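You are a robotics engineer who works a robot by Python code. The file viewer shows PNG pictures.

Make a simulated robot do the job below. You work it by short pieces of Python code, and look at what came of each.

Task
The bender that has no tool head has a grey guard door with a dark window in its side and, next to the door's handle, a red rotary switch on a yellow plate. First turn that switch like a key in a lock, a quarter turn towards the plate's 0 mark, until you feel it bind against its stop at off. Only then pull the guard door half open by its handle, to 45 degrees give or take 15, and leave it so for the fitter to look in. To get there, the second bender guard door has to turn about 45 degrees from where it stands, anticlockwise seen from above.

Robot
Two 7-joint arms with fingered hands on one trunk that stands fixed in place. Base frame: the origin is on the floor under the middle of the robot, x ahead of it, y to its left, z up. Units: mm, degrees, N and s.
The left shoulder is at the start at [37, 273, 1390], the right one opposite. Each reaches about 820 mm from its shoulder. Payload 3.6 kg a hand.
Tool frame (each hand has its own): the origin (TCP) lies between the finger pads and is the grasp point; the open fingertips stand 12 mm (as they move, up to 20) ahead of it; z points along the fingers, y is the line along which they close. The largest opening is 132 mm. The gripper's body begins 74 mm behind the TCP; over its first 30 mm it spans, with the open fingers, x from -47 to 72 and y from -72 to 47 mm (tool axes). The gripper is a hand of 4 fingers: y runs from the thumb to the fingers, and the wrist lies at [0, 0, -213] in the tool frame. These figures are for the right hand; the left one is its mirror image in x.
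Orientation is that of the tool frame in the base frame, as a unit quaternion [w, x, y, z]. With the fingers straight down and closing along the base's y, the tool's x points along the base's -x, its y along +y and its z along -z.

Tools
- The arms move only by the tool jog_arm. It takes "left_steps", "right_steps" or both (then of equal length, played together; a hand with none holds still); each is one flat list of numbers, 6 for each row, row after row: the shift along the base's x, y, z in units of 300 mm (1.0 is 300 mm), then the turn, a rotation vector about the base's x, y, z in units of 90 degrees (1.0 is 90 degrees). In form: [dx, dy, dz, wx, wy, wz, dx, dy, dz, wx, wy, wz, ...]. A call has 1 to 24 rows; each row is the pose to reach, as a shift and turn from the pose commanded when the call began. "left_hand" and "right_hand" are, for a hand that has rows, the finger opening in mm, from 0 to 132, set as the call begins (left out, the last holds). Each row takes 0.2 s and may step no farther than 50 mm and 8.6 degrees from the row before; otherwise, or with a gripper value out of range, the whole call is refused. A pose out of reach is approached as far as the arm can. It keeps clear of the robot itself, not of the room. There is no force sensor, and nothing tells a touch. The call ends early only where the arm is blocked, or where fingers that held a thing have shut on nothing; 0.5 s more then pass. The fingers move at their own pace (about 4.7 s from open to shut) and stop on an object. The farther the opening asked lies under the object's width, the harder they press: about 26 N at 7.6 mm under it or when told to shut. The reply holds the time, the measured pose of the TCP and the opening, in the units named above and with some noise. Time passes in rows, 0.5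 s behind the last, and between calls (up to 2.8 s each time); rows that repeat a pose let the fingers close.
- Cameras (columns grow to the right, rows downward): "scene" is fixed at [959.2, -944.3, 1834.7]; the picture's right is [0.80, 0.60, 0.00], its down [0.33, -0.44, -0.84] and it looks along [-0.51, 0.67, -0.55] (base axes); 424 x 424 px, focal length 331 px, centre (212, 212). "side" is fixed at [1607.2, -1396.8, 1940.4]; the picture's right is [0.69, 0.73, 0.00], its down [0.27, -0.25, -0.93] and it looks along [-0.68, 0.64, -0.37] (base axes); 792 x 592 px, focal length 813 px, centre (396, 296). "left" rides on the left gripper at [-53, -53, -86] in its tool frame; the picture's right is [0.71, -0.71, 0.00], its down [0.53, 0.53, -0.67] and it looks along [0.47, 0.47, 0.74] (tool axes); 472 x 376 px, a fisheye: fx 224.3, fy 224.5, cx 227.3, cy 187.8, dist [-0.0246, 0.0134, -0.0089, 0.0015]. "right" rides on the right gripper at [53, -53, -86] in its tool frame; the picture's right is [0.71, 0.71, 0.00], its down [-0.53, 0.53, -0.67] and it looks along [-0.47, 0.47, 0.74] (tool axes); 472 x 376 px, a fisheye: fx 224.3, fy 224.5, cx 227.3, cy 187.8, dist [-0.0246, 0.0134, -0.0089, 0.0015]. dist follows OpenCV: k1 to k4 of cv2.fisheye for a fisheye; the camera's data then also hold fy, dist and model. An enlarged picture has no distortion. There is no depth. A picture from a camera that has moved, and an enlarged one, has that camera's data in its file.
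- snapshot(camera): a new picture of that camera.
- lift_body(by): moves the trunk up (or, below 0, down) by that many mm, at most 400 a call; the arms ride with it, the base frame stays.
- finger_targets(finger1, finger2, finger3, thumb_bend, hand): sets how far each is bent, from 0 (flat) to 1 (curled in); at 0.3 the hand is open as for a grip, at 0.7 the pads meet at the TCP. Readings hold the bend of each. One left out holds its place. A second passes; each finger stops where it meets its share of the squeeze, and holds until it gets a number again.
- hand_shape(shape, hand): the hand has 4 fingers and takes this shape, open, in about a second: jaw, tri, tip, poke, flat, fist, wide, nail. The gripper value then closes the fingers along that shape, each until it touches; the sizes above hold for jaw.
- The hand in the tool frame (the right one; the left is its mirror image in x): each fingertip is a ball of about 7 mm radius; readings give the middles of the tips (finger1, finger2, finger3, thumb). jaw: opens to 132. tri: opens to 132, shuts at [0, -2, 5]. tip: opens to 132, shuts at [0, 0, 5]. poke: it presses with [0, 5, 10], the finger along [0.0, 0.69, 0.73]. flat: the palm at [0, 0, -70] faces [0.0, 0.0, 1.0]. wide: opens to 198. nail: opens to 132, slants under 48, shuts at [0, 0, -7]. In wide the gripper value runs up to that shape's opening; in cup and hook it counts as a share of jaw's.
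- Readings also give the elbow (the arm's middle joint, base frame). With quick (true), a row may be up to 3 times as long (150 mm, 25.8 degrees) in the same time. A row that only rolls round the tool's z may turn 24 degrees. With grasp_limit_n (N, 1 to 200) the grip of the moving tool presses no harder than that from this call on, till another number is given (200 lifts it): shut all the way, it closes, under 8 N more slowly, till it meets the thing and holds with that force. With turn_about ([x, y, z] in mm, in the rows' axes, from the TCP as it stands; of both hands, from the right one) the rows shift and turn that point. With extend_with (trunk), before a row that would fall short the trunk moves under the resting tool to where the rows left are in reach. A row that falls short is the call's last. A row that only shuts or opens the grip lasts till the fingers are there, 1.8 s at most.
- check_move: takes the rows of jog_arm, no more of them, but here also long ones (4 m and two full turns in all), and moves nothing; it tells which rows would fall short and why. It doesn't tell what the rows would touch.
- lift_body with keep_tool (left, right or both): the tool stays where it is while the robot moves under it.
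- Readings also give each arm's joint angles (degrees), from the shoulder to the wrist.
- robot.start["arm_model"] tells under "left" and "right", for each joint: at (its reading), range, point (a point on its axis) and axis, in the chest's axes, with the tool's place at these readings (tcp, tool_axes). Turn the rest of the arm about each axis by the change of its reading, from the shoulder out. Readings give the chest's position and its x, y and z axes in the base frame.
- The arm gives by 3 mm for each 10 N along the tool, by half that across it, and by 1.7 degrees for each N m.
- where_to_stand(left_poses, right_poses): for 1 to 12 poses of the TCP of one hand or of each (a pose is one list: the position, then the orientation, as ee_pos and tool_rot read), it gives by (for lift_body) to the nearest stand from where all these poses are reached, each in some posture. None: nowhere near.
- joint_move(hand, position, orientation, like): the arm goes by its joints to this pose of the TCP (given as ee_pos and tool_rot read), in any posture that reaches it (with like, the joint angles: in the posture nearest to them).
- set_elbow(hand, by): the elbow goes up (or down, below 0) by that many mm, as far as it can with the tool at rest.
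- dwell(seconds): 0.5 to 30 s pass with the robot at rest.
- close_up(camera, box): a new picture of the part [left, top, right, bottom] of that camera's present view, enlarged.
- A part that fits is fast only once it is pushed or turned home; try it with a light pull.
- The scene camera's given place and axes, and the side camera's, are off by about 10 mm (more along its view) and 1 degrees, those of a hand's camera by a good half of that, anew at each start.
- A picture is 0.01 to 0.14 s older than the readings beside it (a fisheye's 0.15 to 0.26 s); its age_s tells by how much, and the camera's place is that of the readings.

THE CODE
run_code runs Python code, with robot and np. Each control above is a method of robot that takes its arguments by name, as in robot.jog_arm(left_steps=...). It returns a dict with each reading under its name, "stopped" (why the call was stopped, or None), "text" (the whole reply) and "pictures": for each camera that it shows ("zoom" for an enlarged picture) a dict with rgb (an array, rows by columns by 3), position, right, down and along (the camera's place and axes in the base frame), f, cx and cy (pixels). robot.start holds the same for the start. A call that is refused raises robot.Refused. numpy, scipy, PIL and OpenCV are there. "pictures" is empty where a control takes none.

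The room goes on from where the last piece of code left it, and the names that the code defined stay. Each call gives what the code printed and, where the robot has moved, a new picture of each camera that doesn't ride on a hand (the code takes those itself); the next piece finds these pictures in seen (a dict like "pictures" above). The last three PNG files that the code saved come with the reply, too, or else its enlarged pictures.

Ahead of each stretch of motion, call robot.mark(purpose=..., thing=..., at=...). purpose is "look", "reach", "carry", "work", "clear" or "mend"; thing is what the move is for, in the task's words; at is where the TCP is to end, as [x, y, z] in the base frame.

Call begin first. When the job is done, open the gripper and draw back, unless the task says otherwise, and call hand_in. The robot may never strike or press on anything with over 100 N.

Request:
begin()

```text
The code runs in /workdir/runs/start0.
t: 0.0
left_ee_pos: [288.5, 31.0, 1383.8]
left_tool_rot: [0.0, -0.001, 1.0, -0.001]
left_gripper_width: 131.6
left_shape: jaw
left_bend: [0.3, 0.3, 0.3, 0.3]
left_fingertips: [[-73.2, 0.5, 5.0], [-0.2, 72.5, 5.1], [72.2, -0.1, 5.3], [0.5, -73.0, 4.9]]
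left_joint angles: [124.8, 41.6, -75.4, 106.4, -50.4, 88.5, 2.0]
left_elbow: [275.3, 319.9, 1585.8]
right_ee_pos: [314.8, -339.6, 1468.1]
right_tool_rot: [-0.001, 0.0, 1.0, 0.001]
right_gripper_width: 131.9
right_shape: jaw
right_bend: [0.3, 0.3, 0.3, 0.3]
right_fingertips: [[71.6, 1.2, 5.1], [-0.4, 72.7, 4.4], [-72.1, 0.7, 5.2], [-0.2, -72.7, 4.8]]
right_joint angles: [-8.2, 140.5, 37.6, 96.7, -36.2, 100.5, 121.0]
right_elbow: [66.7, -470.7, 1608.1]
trunk travel left (down, up): [-636.0, 40.0]
chest position: [0.6, -0.3, 1358.9]
chest axes: [[1.0, 0.0002, -0.0011], [-0.0002, 1.0, 0.0], [0.0011, 0.0, 1.0]]
at 0 s; pictures: scene, side
```

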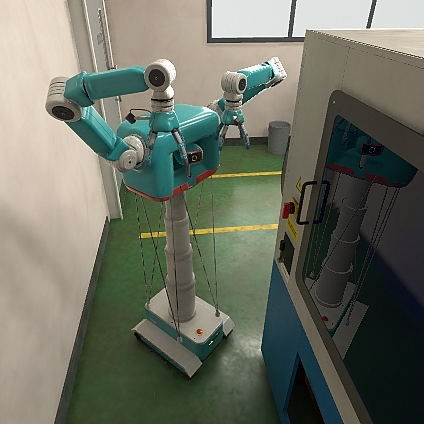

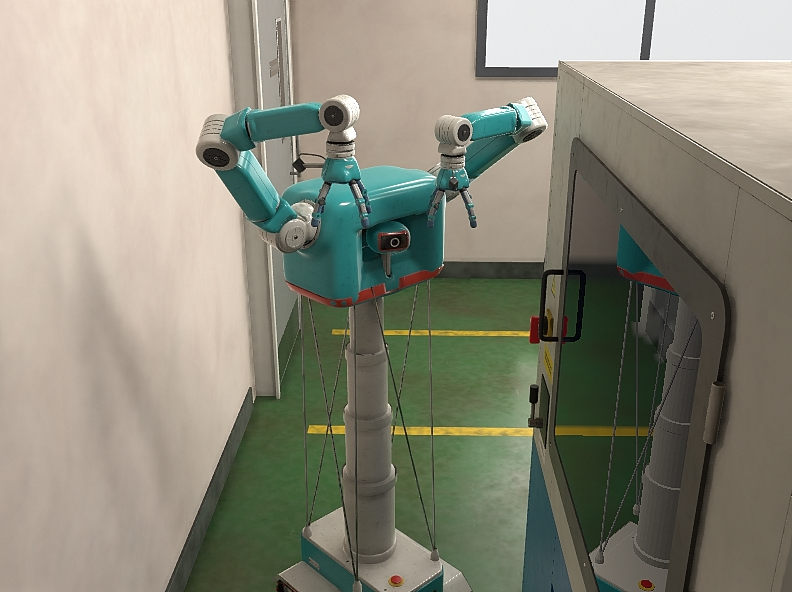

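```python
import numpy as np
from PIL import Image
print(robot.start.keys())
print(robot.start['arm_model'])
for k,v in robot.start['pictures'].items():
    print(k,{a:b for a,b in v.items() if a!='rgb'})
z1=robot.close_up(camera='scene',box=[260,160,350,250])['pictures']['zoom']
z2=robot.close_up(camera='side',box=[500,255,620,375])['pictures']['zoom']
for z in (z1,z2): print(z['rgb'].shape,{a:b for a,b in z.items() if a!='rgb'})
Image.fromarray(z1['rgb']).save('z1.png');Image.fromarray(z2['rgb']).save('z2.png')
```

```text
dict_keys(['stopped', 'text', 't', 'left_ee_pos', 'left_tool_rot', 'left_gripper_width', 'left_shape', 'left_bend', 'left_fingertips', 'left_joint angles', 'left_elbow', 'right_ee_pos', 'right_tool_rot', 'right_gripper_width', 'right_shape', 'right_bend', 'right_fingertips', 'right_joint angles', 'right_elbow', 'trunk travel left (down, up)', 'chest position', 'chest axes', 'pictures', 'arm_model'])
{'left': {'at': [124.81, 41.59, -75.38, 106.39, -50.4, 88.53, 2.03], 'range': [[-66.0, 170.0], [-23.0, 147.0], [-147.0, 147.0], [2.0, 144.0], [-164.0, 164.0], [-115.0, 115.0], [-172.0, 172.0]], 'point': [[19.2, 214.6, 1.5], [35.6, 273.3, 31.7], [105.6, 295.9, 89.6], [274.2, 320.2, 229.4], [293.4, 226.9, 245.7], [286.7, 31.3, 240.7], [286.8, 31.2, 185.7]], 'axis': [[0.0002, -0.9554, -0.2955], [-0.5714, -0.2426, 0.784], [-0.7473, -0.2411, -0.6192], [0.6385, -0.0024, -0.7696], [0.0343, 0.9991, 0.0253], [0.9994, -0.0344, 0.001], [-0.0009, 0.0004, 1.0]], 'slides': [False, False, False, False, False, False, False], 'tcp': [286.9, 31.2, 27.8], 'tool_axes': [[-1.0, -0.001, -0.0009], [-0.001, 1.0, -0.0004], [0.0009, -0.0004, -1.0]]}, 'right': {'at': [-8.25, 140.52, 37.57, 96.66, -36.15, 100.53, 120.99], 'range': [[-66.0, 170.0], [-23.0, 147.0], [-147.0, 147.0], [2.0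, 144.0], [-164.0, 164.0], [-115.0, 115.0], [-172.0, 172.0]], 'point': [[19.2, -214.5, 1.5], [16.3, -282.5, 1.7], [23.6, -342.2, 73.5], [65.7, -468.7, 248.9], [148.5, -439.0, 288.9], [313.5, -339.8, 324.9], [313.5, -339.7, 269.9]], 'axis': [[-0.0002, -0.9553, 0.2956], [-0.9897, 0.0424, 0.1364], [0.0783, -0.6375, 0.7665], [-0.5088, 0.6356, 0.5806], [0.8425, 0.5065, 0.1837], [-0.5154, 0.857, 0.0009], [0.0004, 0.0013, -1.0]], 'slides': [False, False, False, False, False, False, False], 'tcp': [313.6, -339.5, 112.0], 'tool_axes': [[-1.0, -0.0006, -0.0004], [-0.0006, 1.0, 0.0013], [0.0004, 0.0013, -1.0]]}}
scene {'position': array([ 959.2, -944.3, 1834.7]), 'right': array([0.7969, 0.604 , 0.    ]), 'down': array([ 0.331 , -0.4368, -0.8365]), 'along': array([-0.5053,  0.6666, -0.548 ]), 'f': 331.2, 'cx': 212.0, 'cy': 212.0, 'age_s': 0.069}
right {'position': array([ 262.6, -390.9, 1553.3]), 'right': array([-0.7077,  0.7065,  0.0028]), 'down': array([0.527 , 0.5253, 0.6681]), 'along': array([ 0.4705,  0.4743, -0.7441]), 'f': 224.3, 'cx': 227.3, 'cy': 187.8, 'fy': 224.5, 'dist': array([-0.0246,  0.0134, -0.0089,  0.0015]), 'model': 'fisheye', 'age_s': 0.201}
left {'position': array([ 342. ,  -20.8, 1471. ]), 'right': array([-0.7062, -0.7081,  0.0012]), 'down': array([-0.5266,  0.5262,  0.6677]), 'along': array([-0.4734,  0.4708, -0.7444]), 'f': 224.3, 'cx': 227.3, 'cy': 187.8, 'fy': 224.5, 'dist': array([-0.0246,  0.0134, -0.0089,  0.0015]), 'model': 'fisheye', 'age_s': 0.224}
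side {'position': array([ 1607.2, -1396.8,  1940.4]), 'right': array([0.6857, 0.7279, 0.    ]), 'down': array([ 0.2689, -0.2533, -0.9292]), 'along': array([-0.6764,  0.6372, -0.3695]), 'f': 813.3, 'cx': 396.0, 'cy': 296.0, 'age_s': 0.04}
(424, 424, 3) {'position': array([ 959.2, -944.3, 1834.7]), 'right': array([0.7969, 0.604 , 0.    ]), 'down': array([ 0.331 , -0.4368, -0.8365]), 'along': array([-0.5053,  0.6666, -0.548 ]), 'f': 1560.5, 'cx': -226.1, 'cy': 245.0, 'age_s': 0.069}
(592, 792, 3) {'position': array([ 1607.2, -1396.8,  1940.4]), 'right': array([0.6857, 0.7279, 0.    ]), 'down': array([ 0.2689, -0.2533, -0.9292]), 'along': array([-0.6764,  0.6372, -0.3695]), 'f': 4012.0, 'cx': -413.1, 'cy': 202.3, 'age_s': 0.04}
at 0 s; pictures: z1.png, z2.png
```

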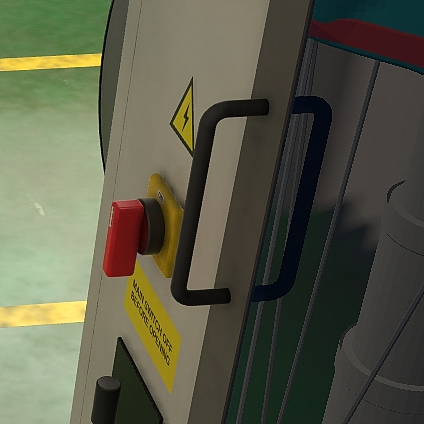

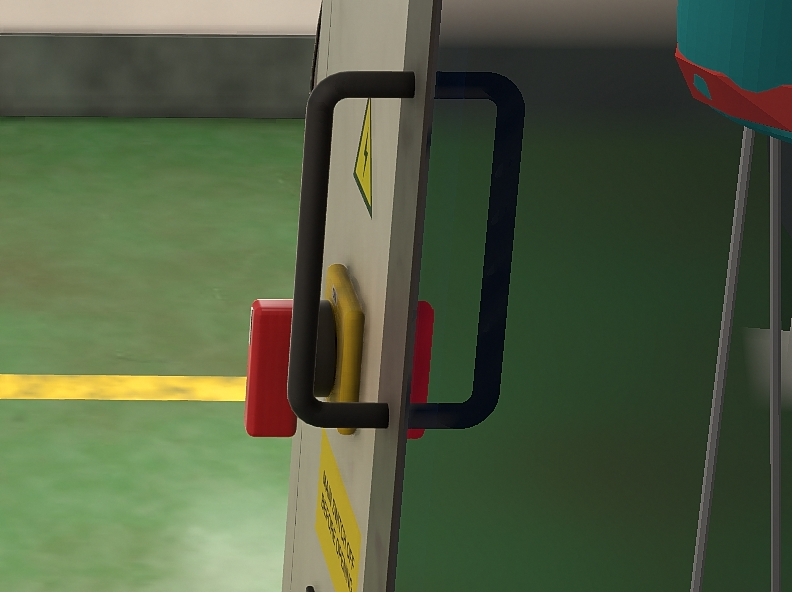

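```python
L=robot.snapshot(camera='left')['pictures'];R=robot.snapshot(camera='right')['pictures']
print(L.keys())
Image.fromarray(np.hstack([L['left']['rgb'],R['right']['rgb']])).resize((1888,752),Image.LANCZOS).save('hands.png')
z3=robot.close_up(camera='scene',box=[212,20,424,232])['pictures']['zoom']
z4=robot.close_up(camera='scene',box=[212,212,424,424])['pictures']['zoom']
Image.fromarray(np.vstack([z3['rgb'],z4['rgb']])).resize((636,1272),Image.LANCZOS).save('z3.png')
z5=robot.close_up(camera='side',box=[640,270,792,470])['pictures']['zoom']
Image.fromarray(z5['rgb']).save('z5.png')
print({a:b for a,b in z5.items() if a!='rgb'})
```

```text
dict_keys(['left'])
{'position': array([ 1607.2, -1396.8,  1940.4]), 'right': array([0.6857, 0.7279, 0.    ]), 'down': array([ 0.2689, -0.2533, -0.9292]), 'along': array([-0.6764,  0.6372, -0.3695]), 'f': 2407.2, 'cx': -380.2, 'cy': 77.0, 'age_s': 0.04}
at 0 s; pictures: hands.png, z3.png, z5.png
```

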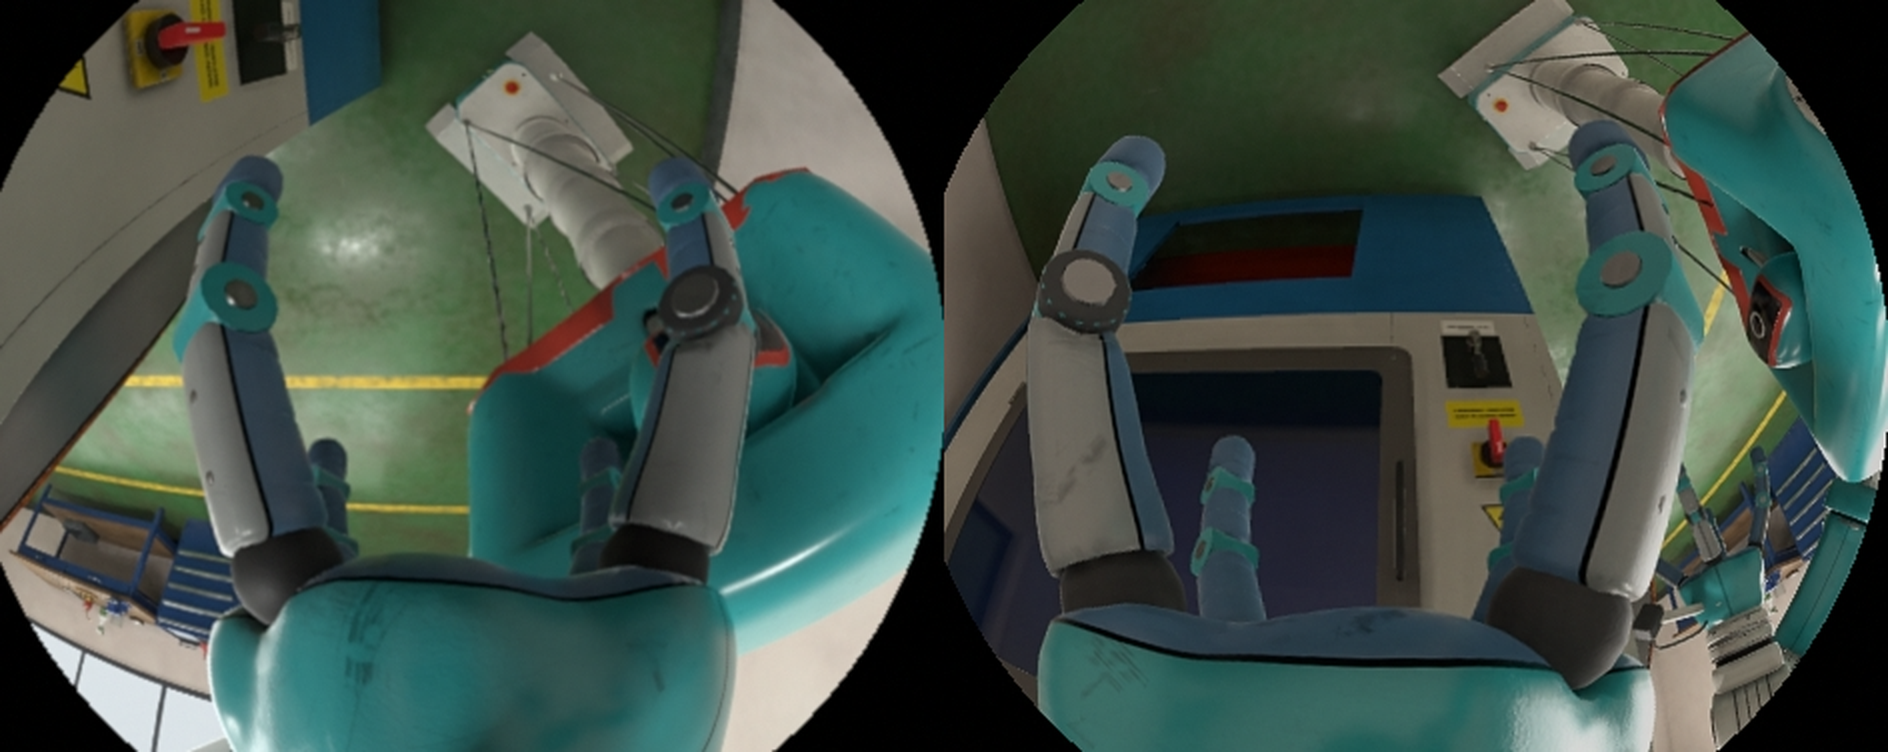

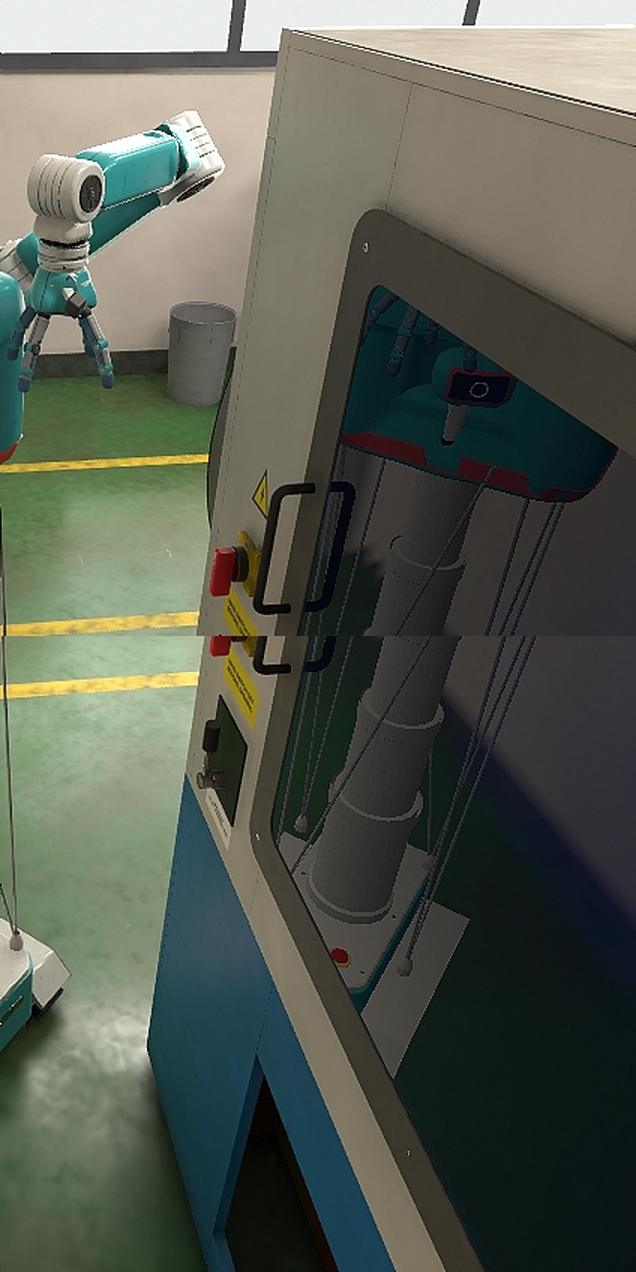

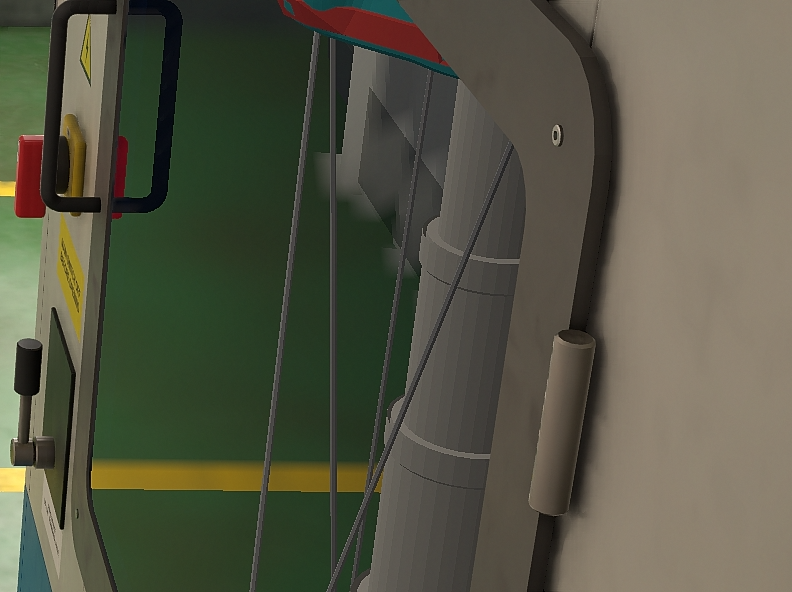

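```python
def meta(z): return {a:(np.round(b,4) if isinstance(b,np.ndarray) else b) for a,b in z.items() if a!='rgb'}
zl=robot.close_up(camera='left',box=[50,0,130,60])['pictures']['zoom']
zr=robot.close_up(camera='right',box=[245,195,305,255])['pictures']['zoom']
zr2=robot.close_up(camera='right',box=[185,150,315,310])['pictures']['zoom']
for n,z in (('zl',zl),('zr',zr),('zr2',zr2)):
    print(z['rgb'].shape,meta(z)); Image.fromarray(z['rgb']).resize((z['rgb'].shape[1]*2,z['rgb'].shape[0]*2),Image.LANCZOS).save(n+'.png')
```

```text
(472, 472, 3) {'position': array([ 342. ,  -20.8, 1471. ]), 'right': array([-0.7062, -0.7081,  0.0012]), 'down': array([-0.5266,  0.5262,  0.6677]), 'along': array([-0.4734,  0.4708, -0.7444]), 'f': 293.2, 'cx': 628.7, 'cy': 628.7, 'age_s': 0.224}
(472, 472, 3) {'position': array([ 262.6, -390.9, 1553.3]), 'right': array([-0.7077,  0.7065,  0.0028]), 'down': array([0.527 , 0.5253, 0.6681]), 'along': array([ 0.4705,  0.4743, -0.7441]), 'f': 1595.9, 'cx': -126.2, 'cy': -48.6, 'age_s': 0.201}
(472, 472, 3) {'position': array([ 262.6, -390.9, 1553.3]), 'right': array([-0.7077,  0.7065,  0.0028]), 'down': array([0.527 , 0.5253, 0.6681]), 'along': array([ 0.4705,  0.4743, -0.7441]), 'f': 567.4, 'cx': 163.8, 'cy': 102.1, 'age_s': 0.201}
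at 0 s; pictures: zl.png, zr.png, zr2.png
```

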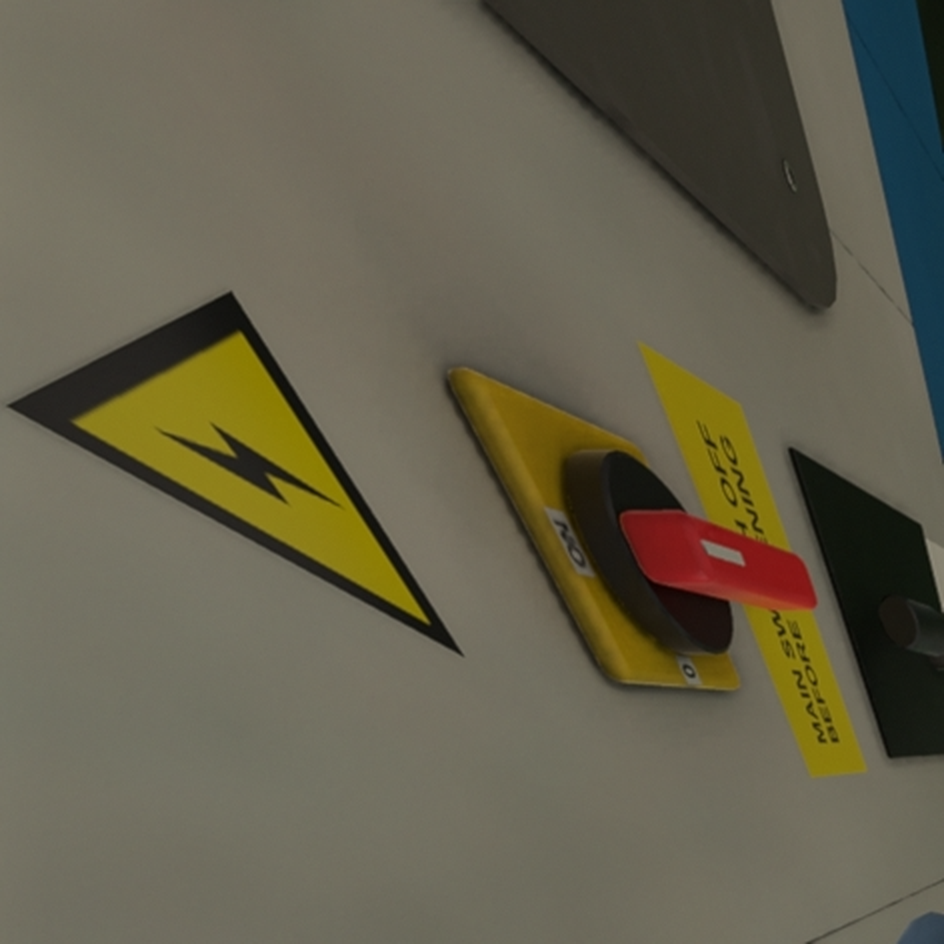

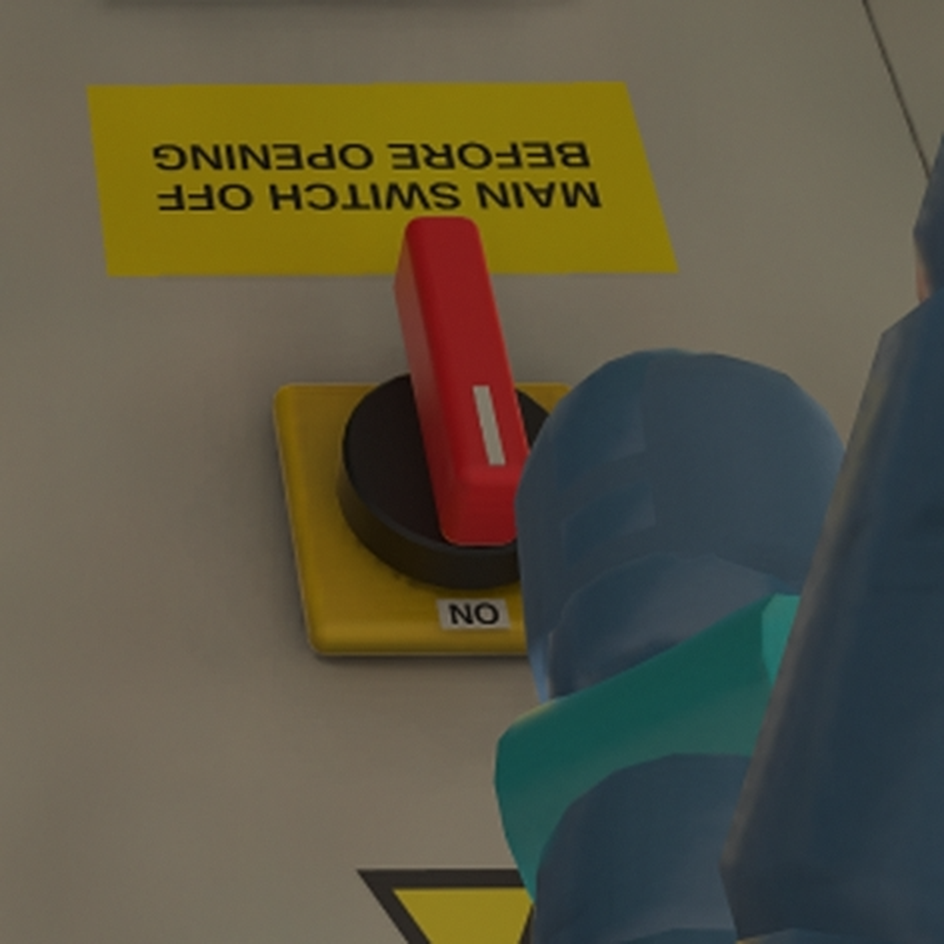

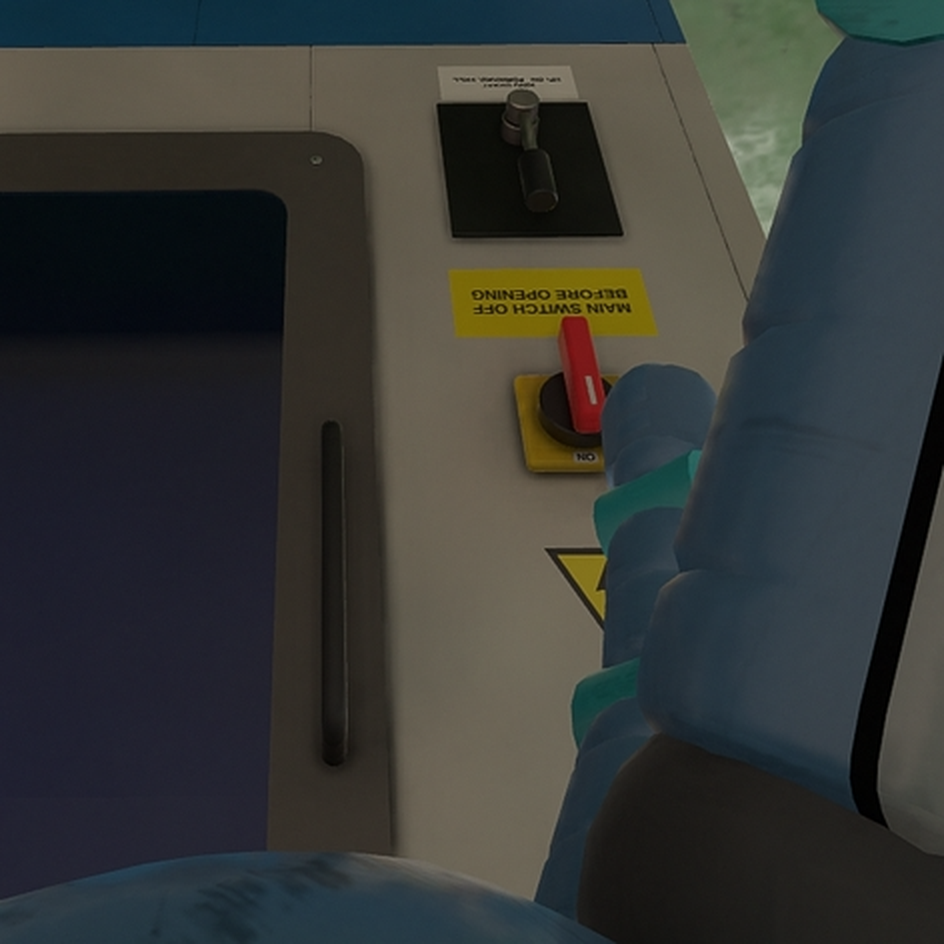

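```python
def cu(cam,box,name=None,s=2):
    z=robot.close_up(camera=cam,box=box)['pictures']['zoom']
    if name:
        Image.fromarray(z['rgb']).resize((int(z['rgb'].shape[1]*s),int(z['rgb'].shape[0]*s)),Image.LANCZOS).save(name+'.png')
    print(name,z['rgb'].shape,z['f'],z['cx'],z['cy'])
    return z
s1=cu('scene',[268,170,340,242],'s1')
s2=cu('scene',[262,215,334,287],'s2')
d1=cu('side',[490,320,640,460],'d1',1.5)
```

```text
s1 (424, 424, 3) 1950.6 -329.8 247.3
s2 (424, 424, 3) 1950.6 -294.4 -17.7
d1 (592, 792, 3) 3438.9 -318.6 -101.5
at 0 s; pictures: s1.png, s2.png, d1.png
```

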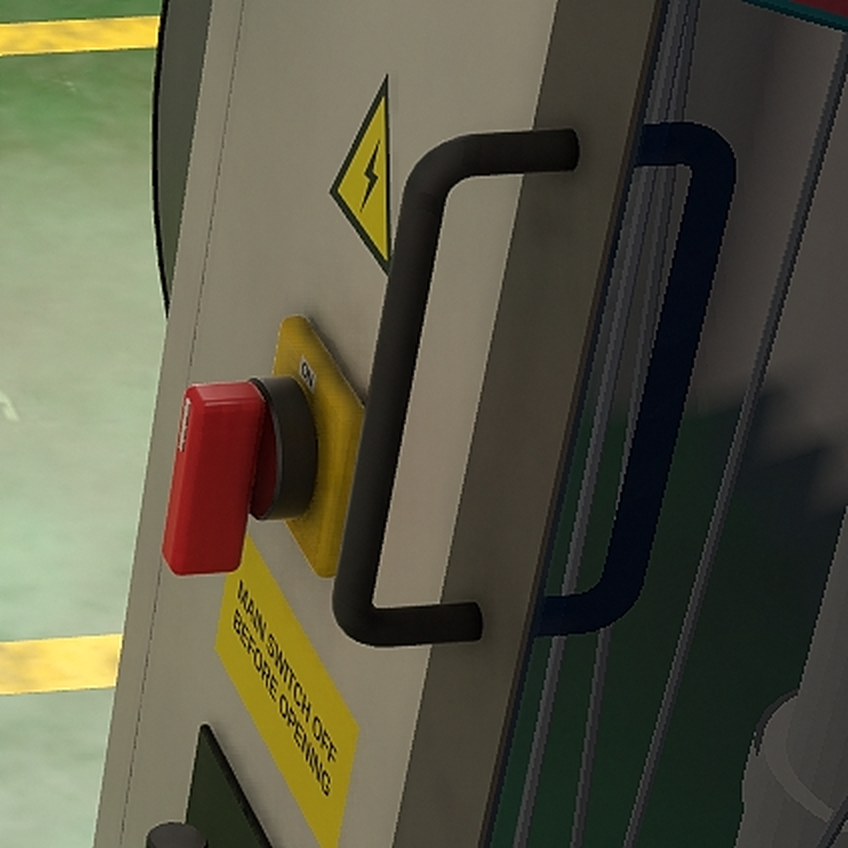

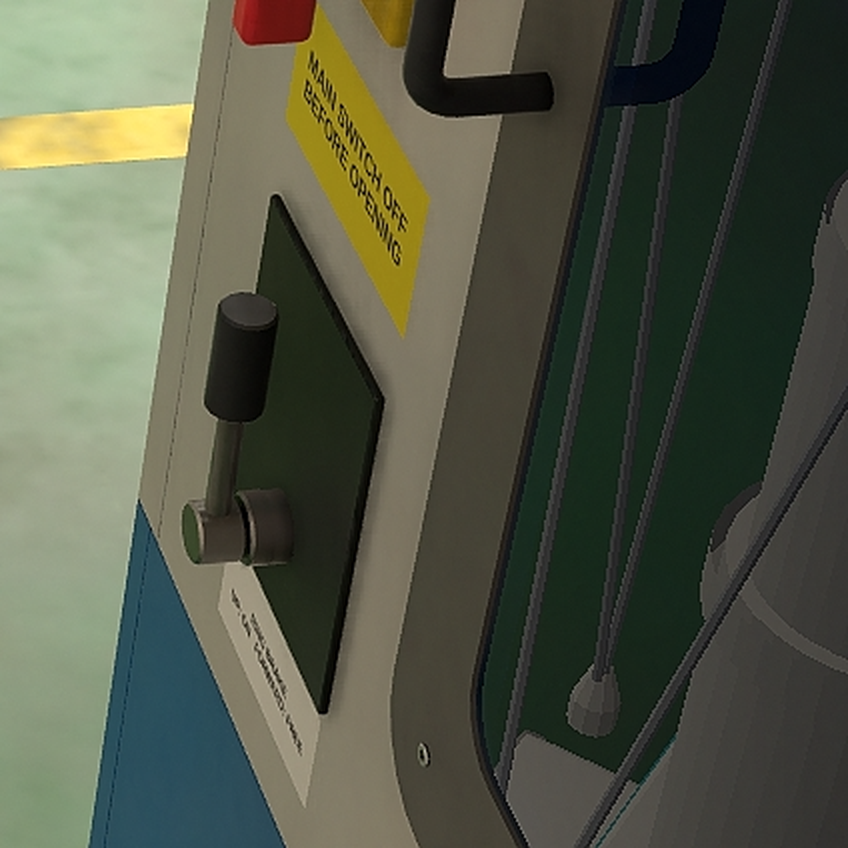

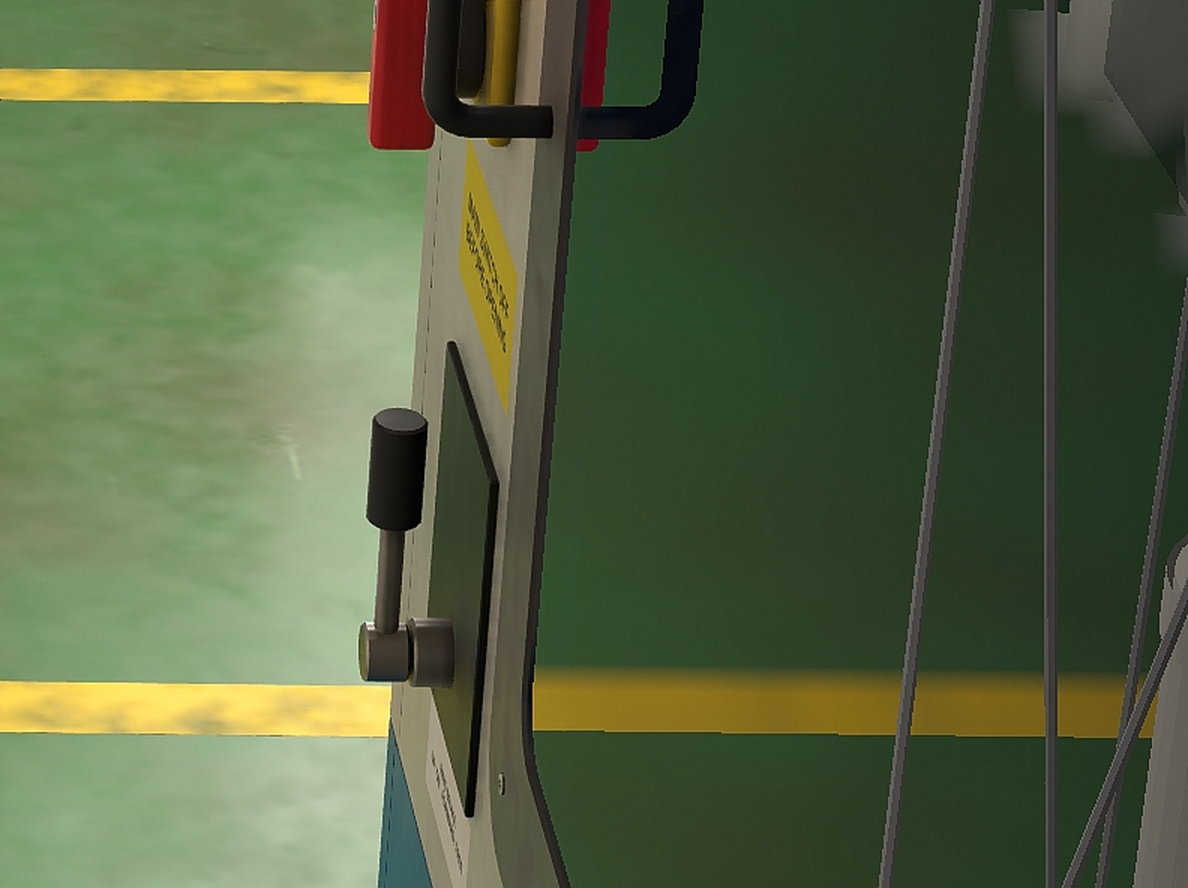

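```python
from scipy.spatial.transform import Rotation as Rot
from PIL import ImageDraw
def q2R(q): return Rot.from_quat([q[1],q[2],q[3],q[0]]).as_matrix()
def R2q(Rm):
    q=Rot.from_matrix(Rm).as_quat(); return [float(q[3]),float(q[0]),float(q[1]),float(q[2])]
def proj(z,P):
    d=np.array(P,float)-z['position']
    return np.array([z['cx']+z['f']*(d@z['right'])/(d@z['along']), z['cy']+z['f']*(d@z['down'])/(d@z['along'])])
S=robot.start
tips={h:[np.array(S[h+'_ee_pos'])+q2R(S[h+'_tool_rot'])@np.array(t) for t in S[h+'_fingertips']] for h in('left','right')}
def ann(z,pts,s=2):
    im=Image.fromarray(z['rgb']).resize((int(z['rgb'].shape[1]*s),int(z['rgb'].shape[0]*s)),Image.LANCZOS)
    dr=ImageDraw.Draw(im)
    for i,p in enumerate(pts):
        u=proj(z,p)*s; dr.ellipse([u[0]-3,u[1]-3,u[0]+3,u[1]+3],outline='red'); dr.text((u[0]+5,u[1]),str(i),fill='yellow'); print(i,u.round(1))
    return im
c1=cu('scene',[135,115,207,187]); c2=cu('scene',[195,95,267,167]); c3=cu('side',[300,150,490,260])
a=ann(c1,tips['right']);b=ann(c2,tips['left']);c=ann(c3,tips['right']+tips['left'],2)
a.save('a.png');b.save('b.png');c.save('c.png')
```

```text
None (424, 424, 3) 1950.6 453.4 571.2
None (424, 424, 3) 1950.6 100.1 689.0
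None (592, 792, 3) 3390.0 400.2 675.3
0 [ 83.3 374.3]
1 [492.7 351. ]
2 [513.4 521.3]
3 [ 59.1 547.3]
0 [567.9 590.5]
1 [498.5 474.6]
2 [190.7 490.3]
3 [233.7 607.5]
0 [170.  618.8]
1 [557.3 619.7]
2 [530.5 734.6]
3 [115.6 730.7]
4 [1442.8  745.6]
5 [1420.1  649.5]
6 [1081.6  647.3]
7 [1082.5  741.8]
at 0 s; pictures: a.png, b.png, c.png
```

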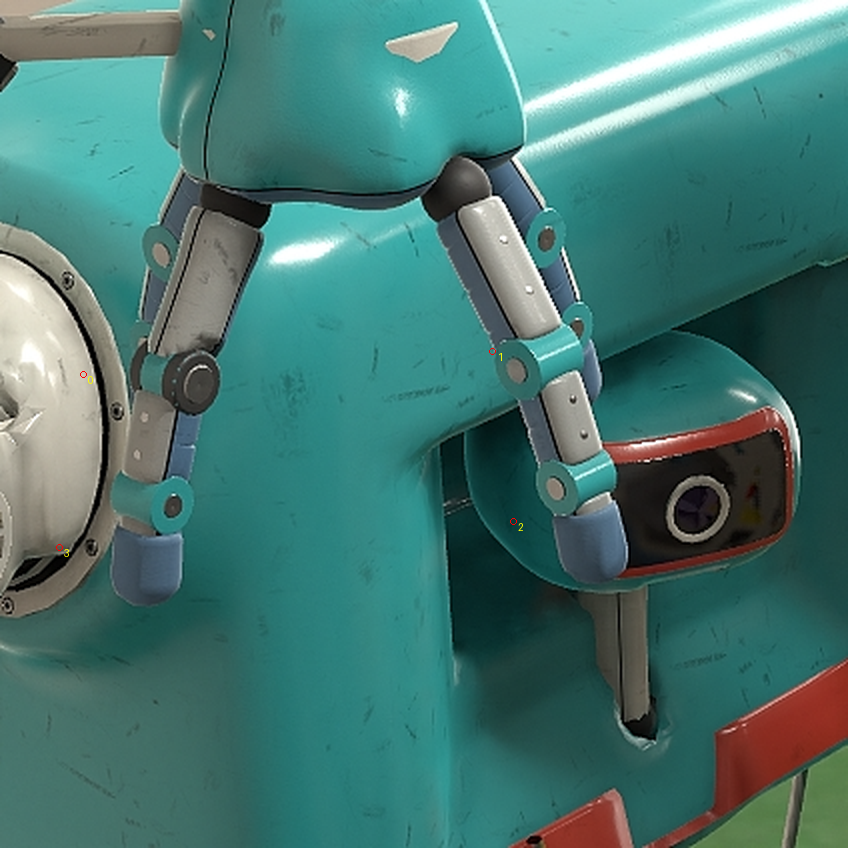

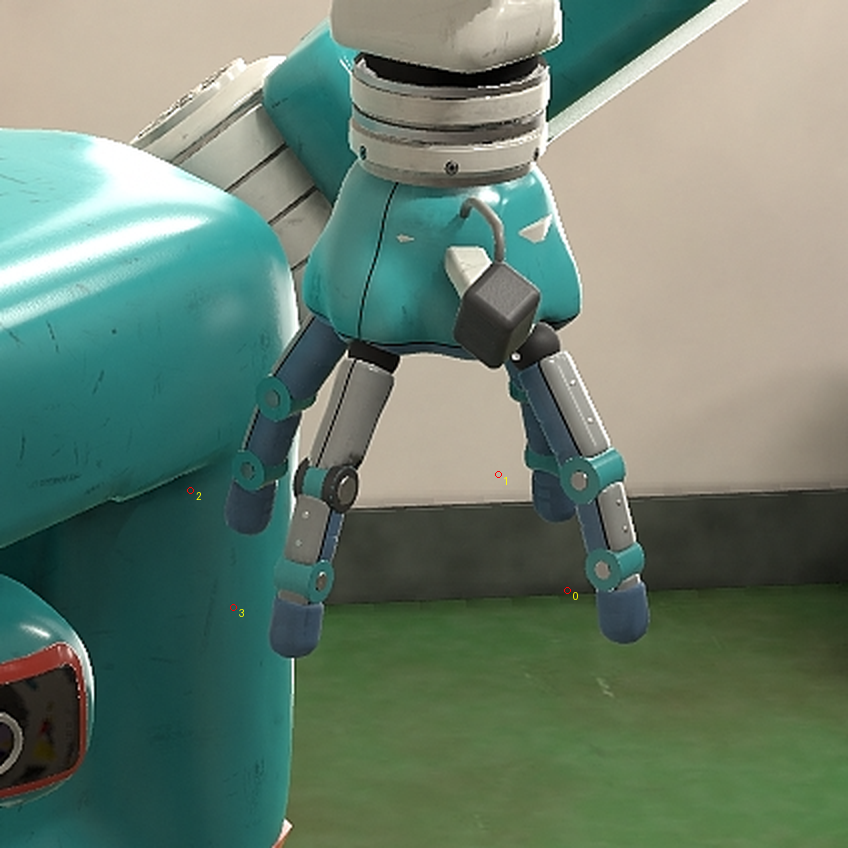

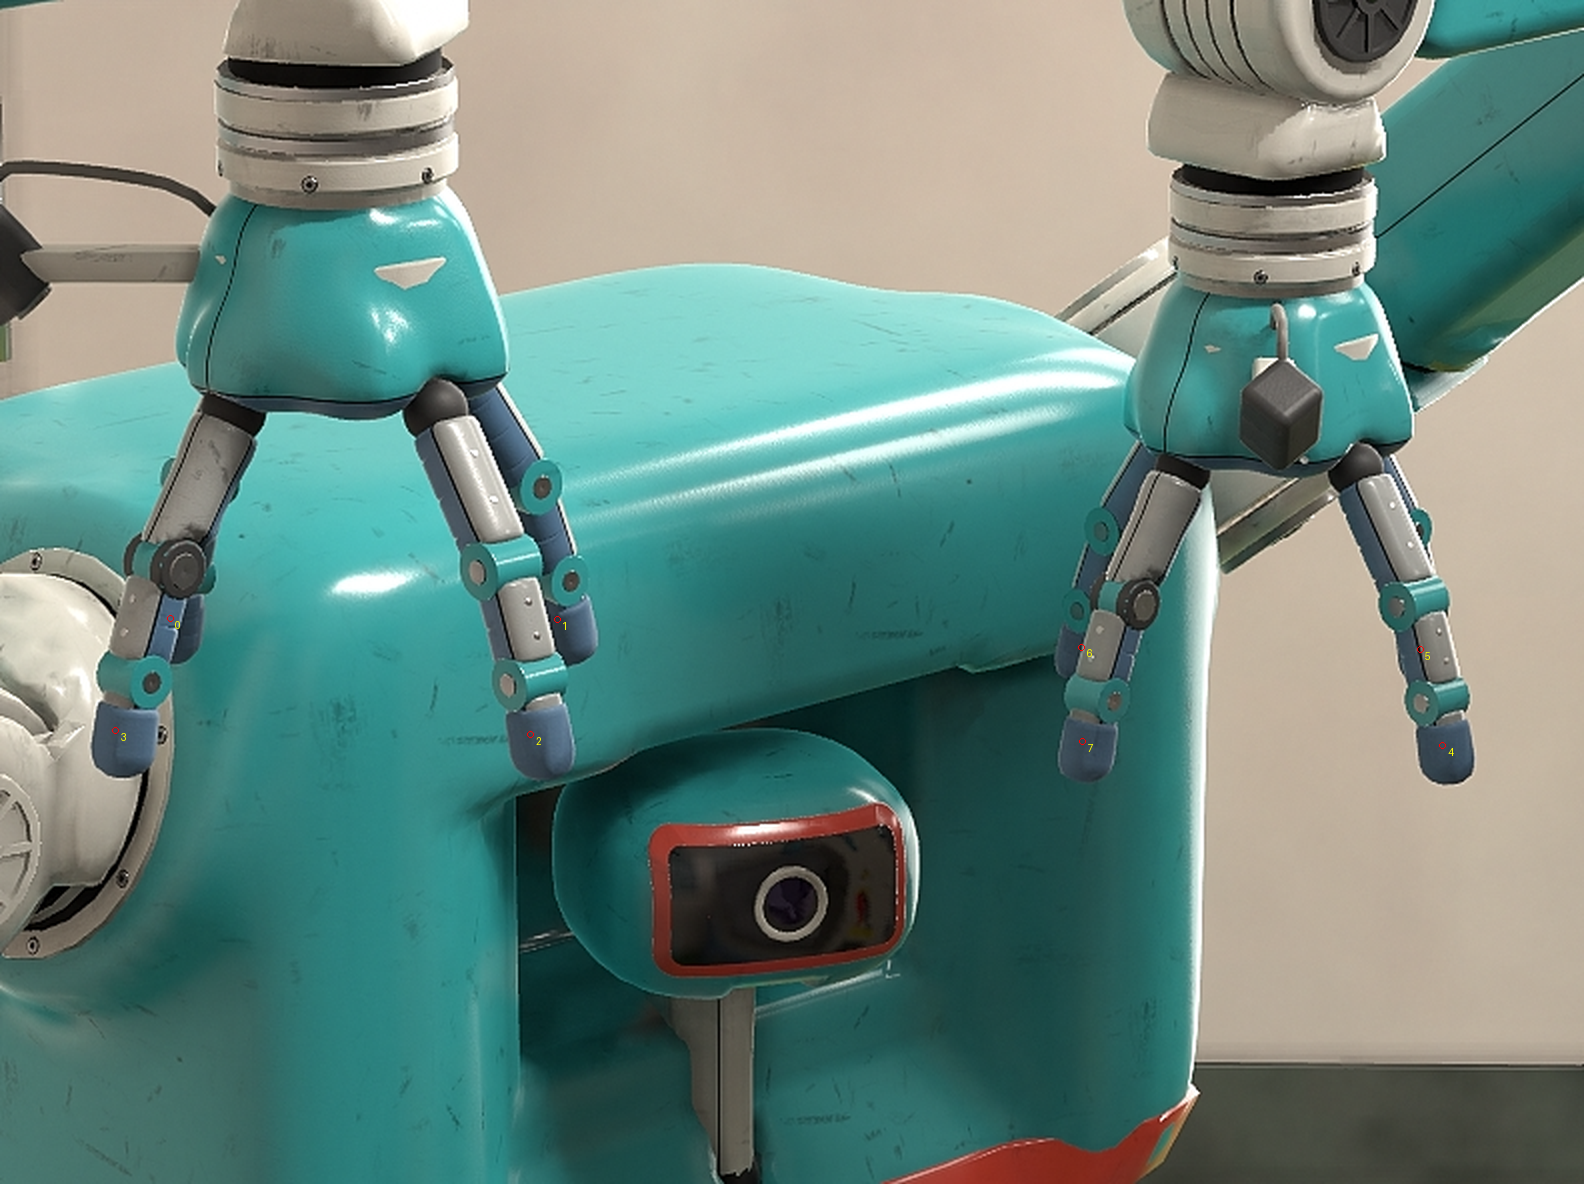

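```python
d2=cu('side',[540,50,792,340],'d2',2)
s3=cu('scene',[295,20,375,130],'s3')
r3=cu('right',[10,80,330,320],'r3',3)
```

```text
d2 (592, 792, 3) 1660.2 -16.4 502.2
s3 (424, 424, 3) 1276.7 -262.1 740.1
r3 (472, 472, 3) 155.7 333.7 138.0
at 0 s; pictures: d2.png, s3.png, r3.png
```

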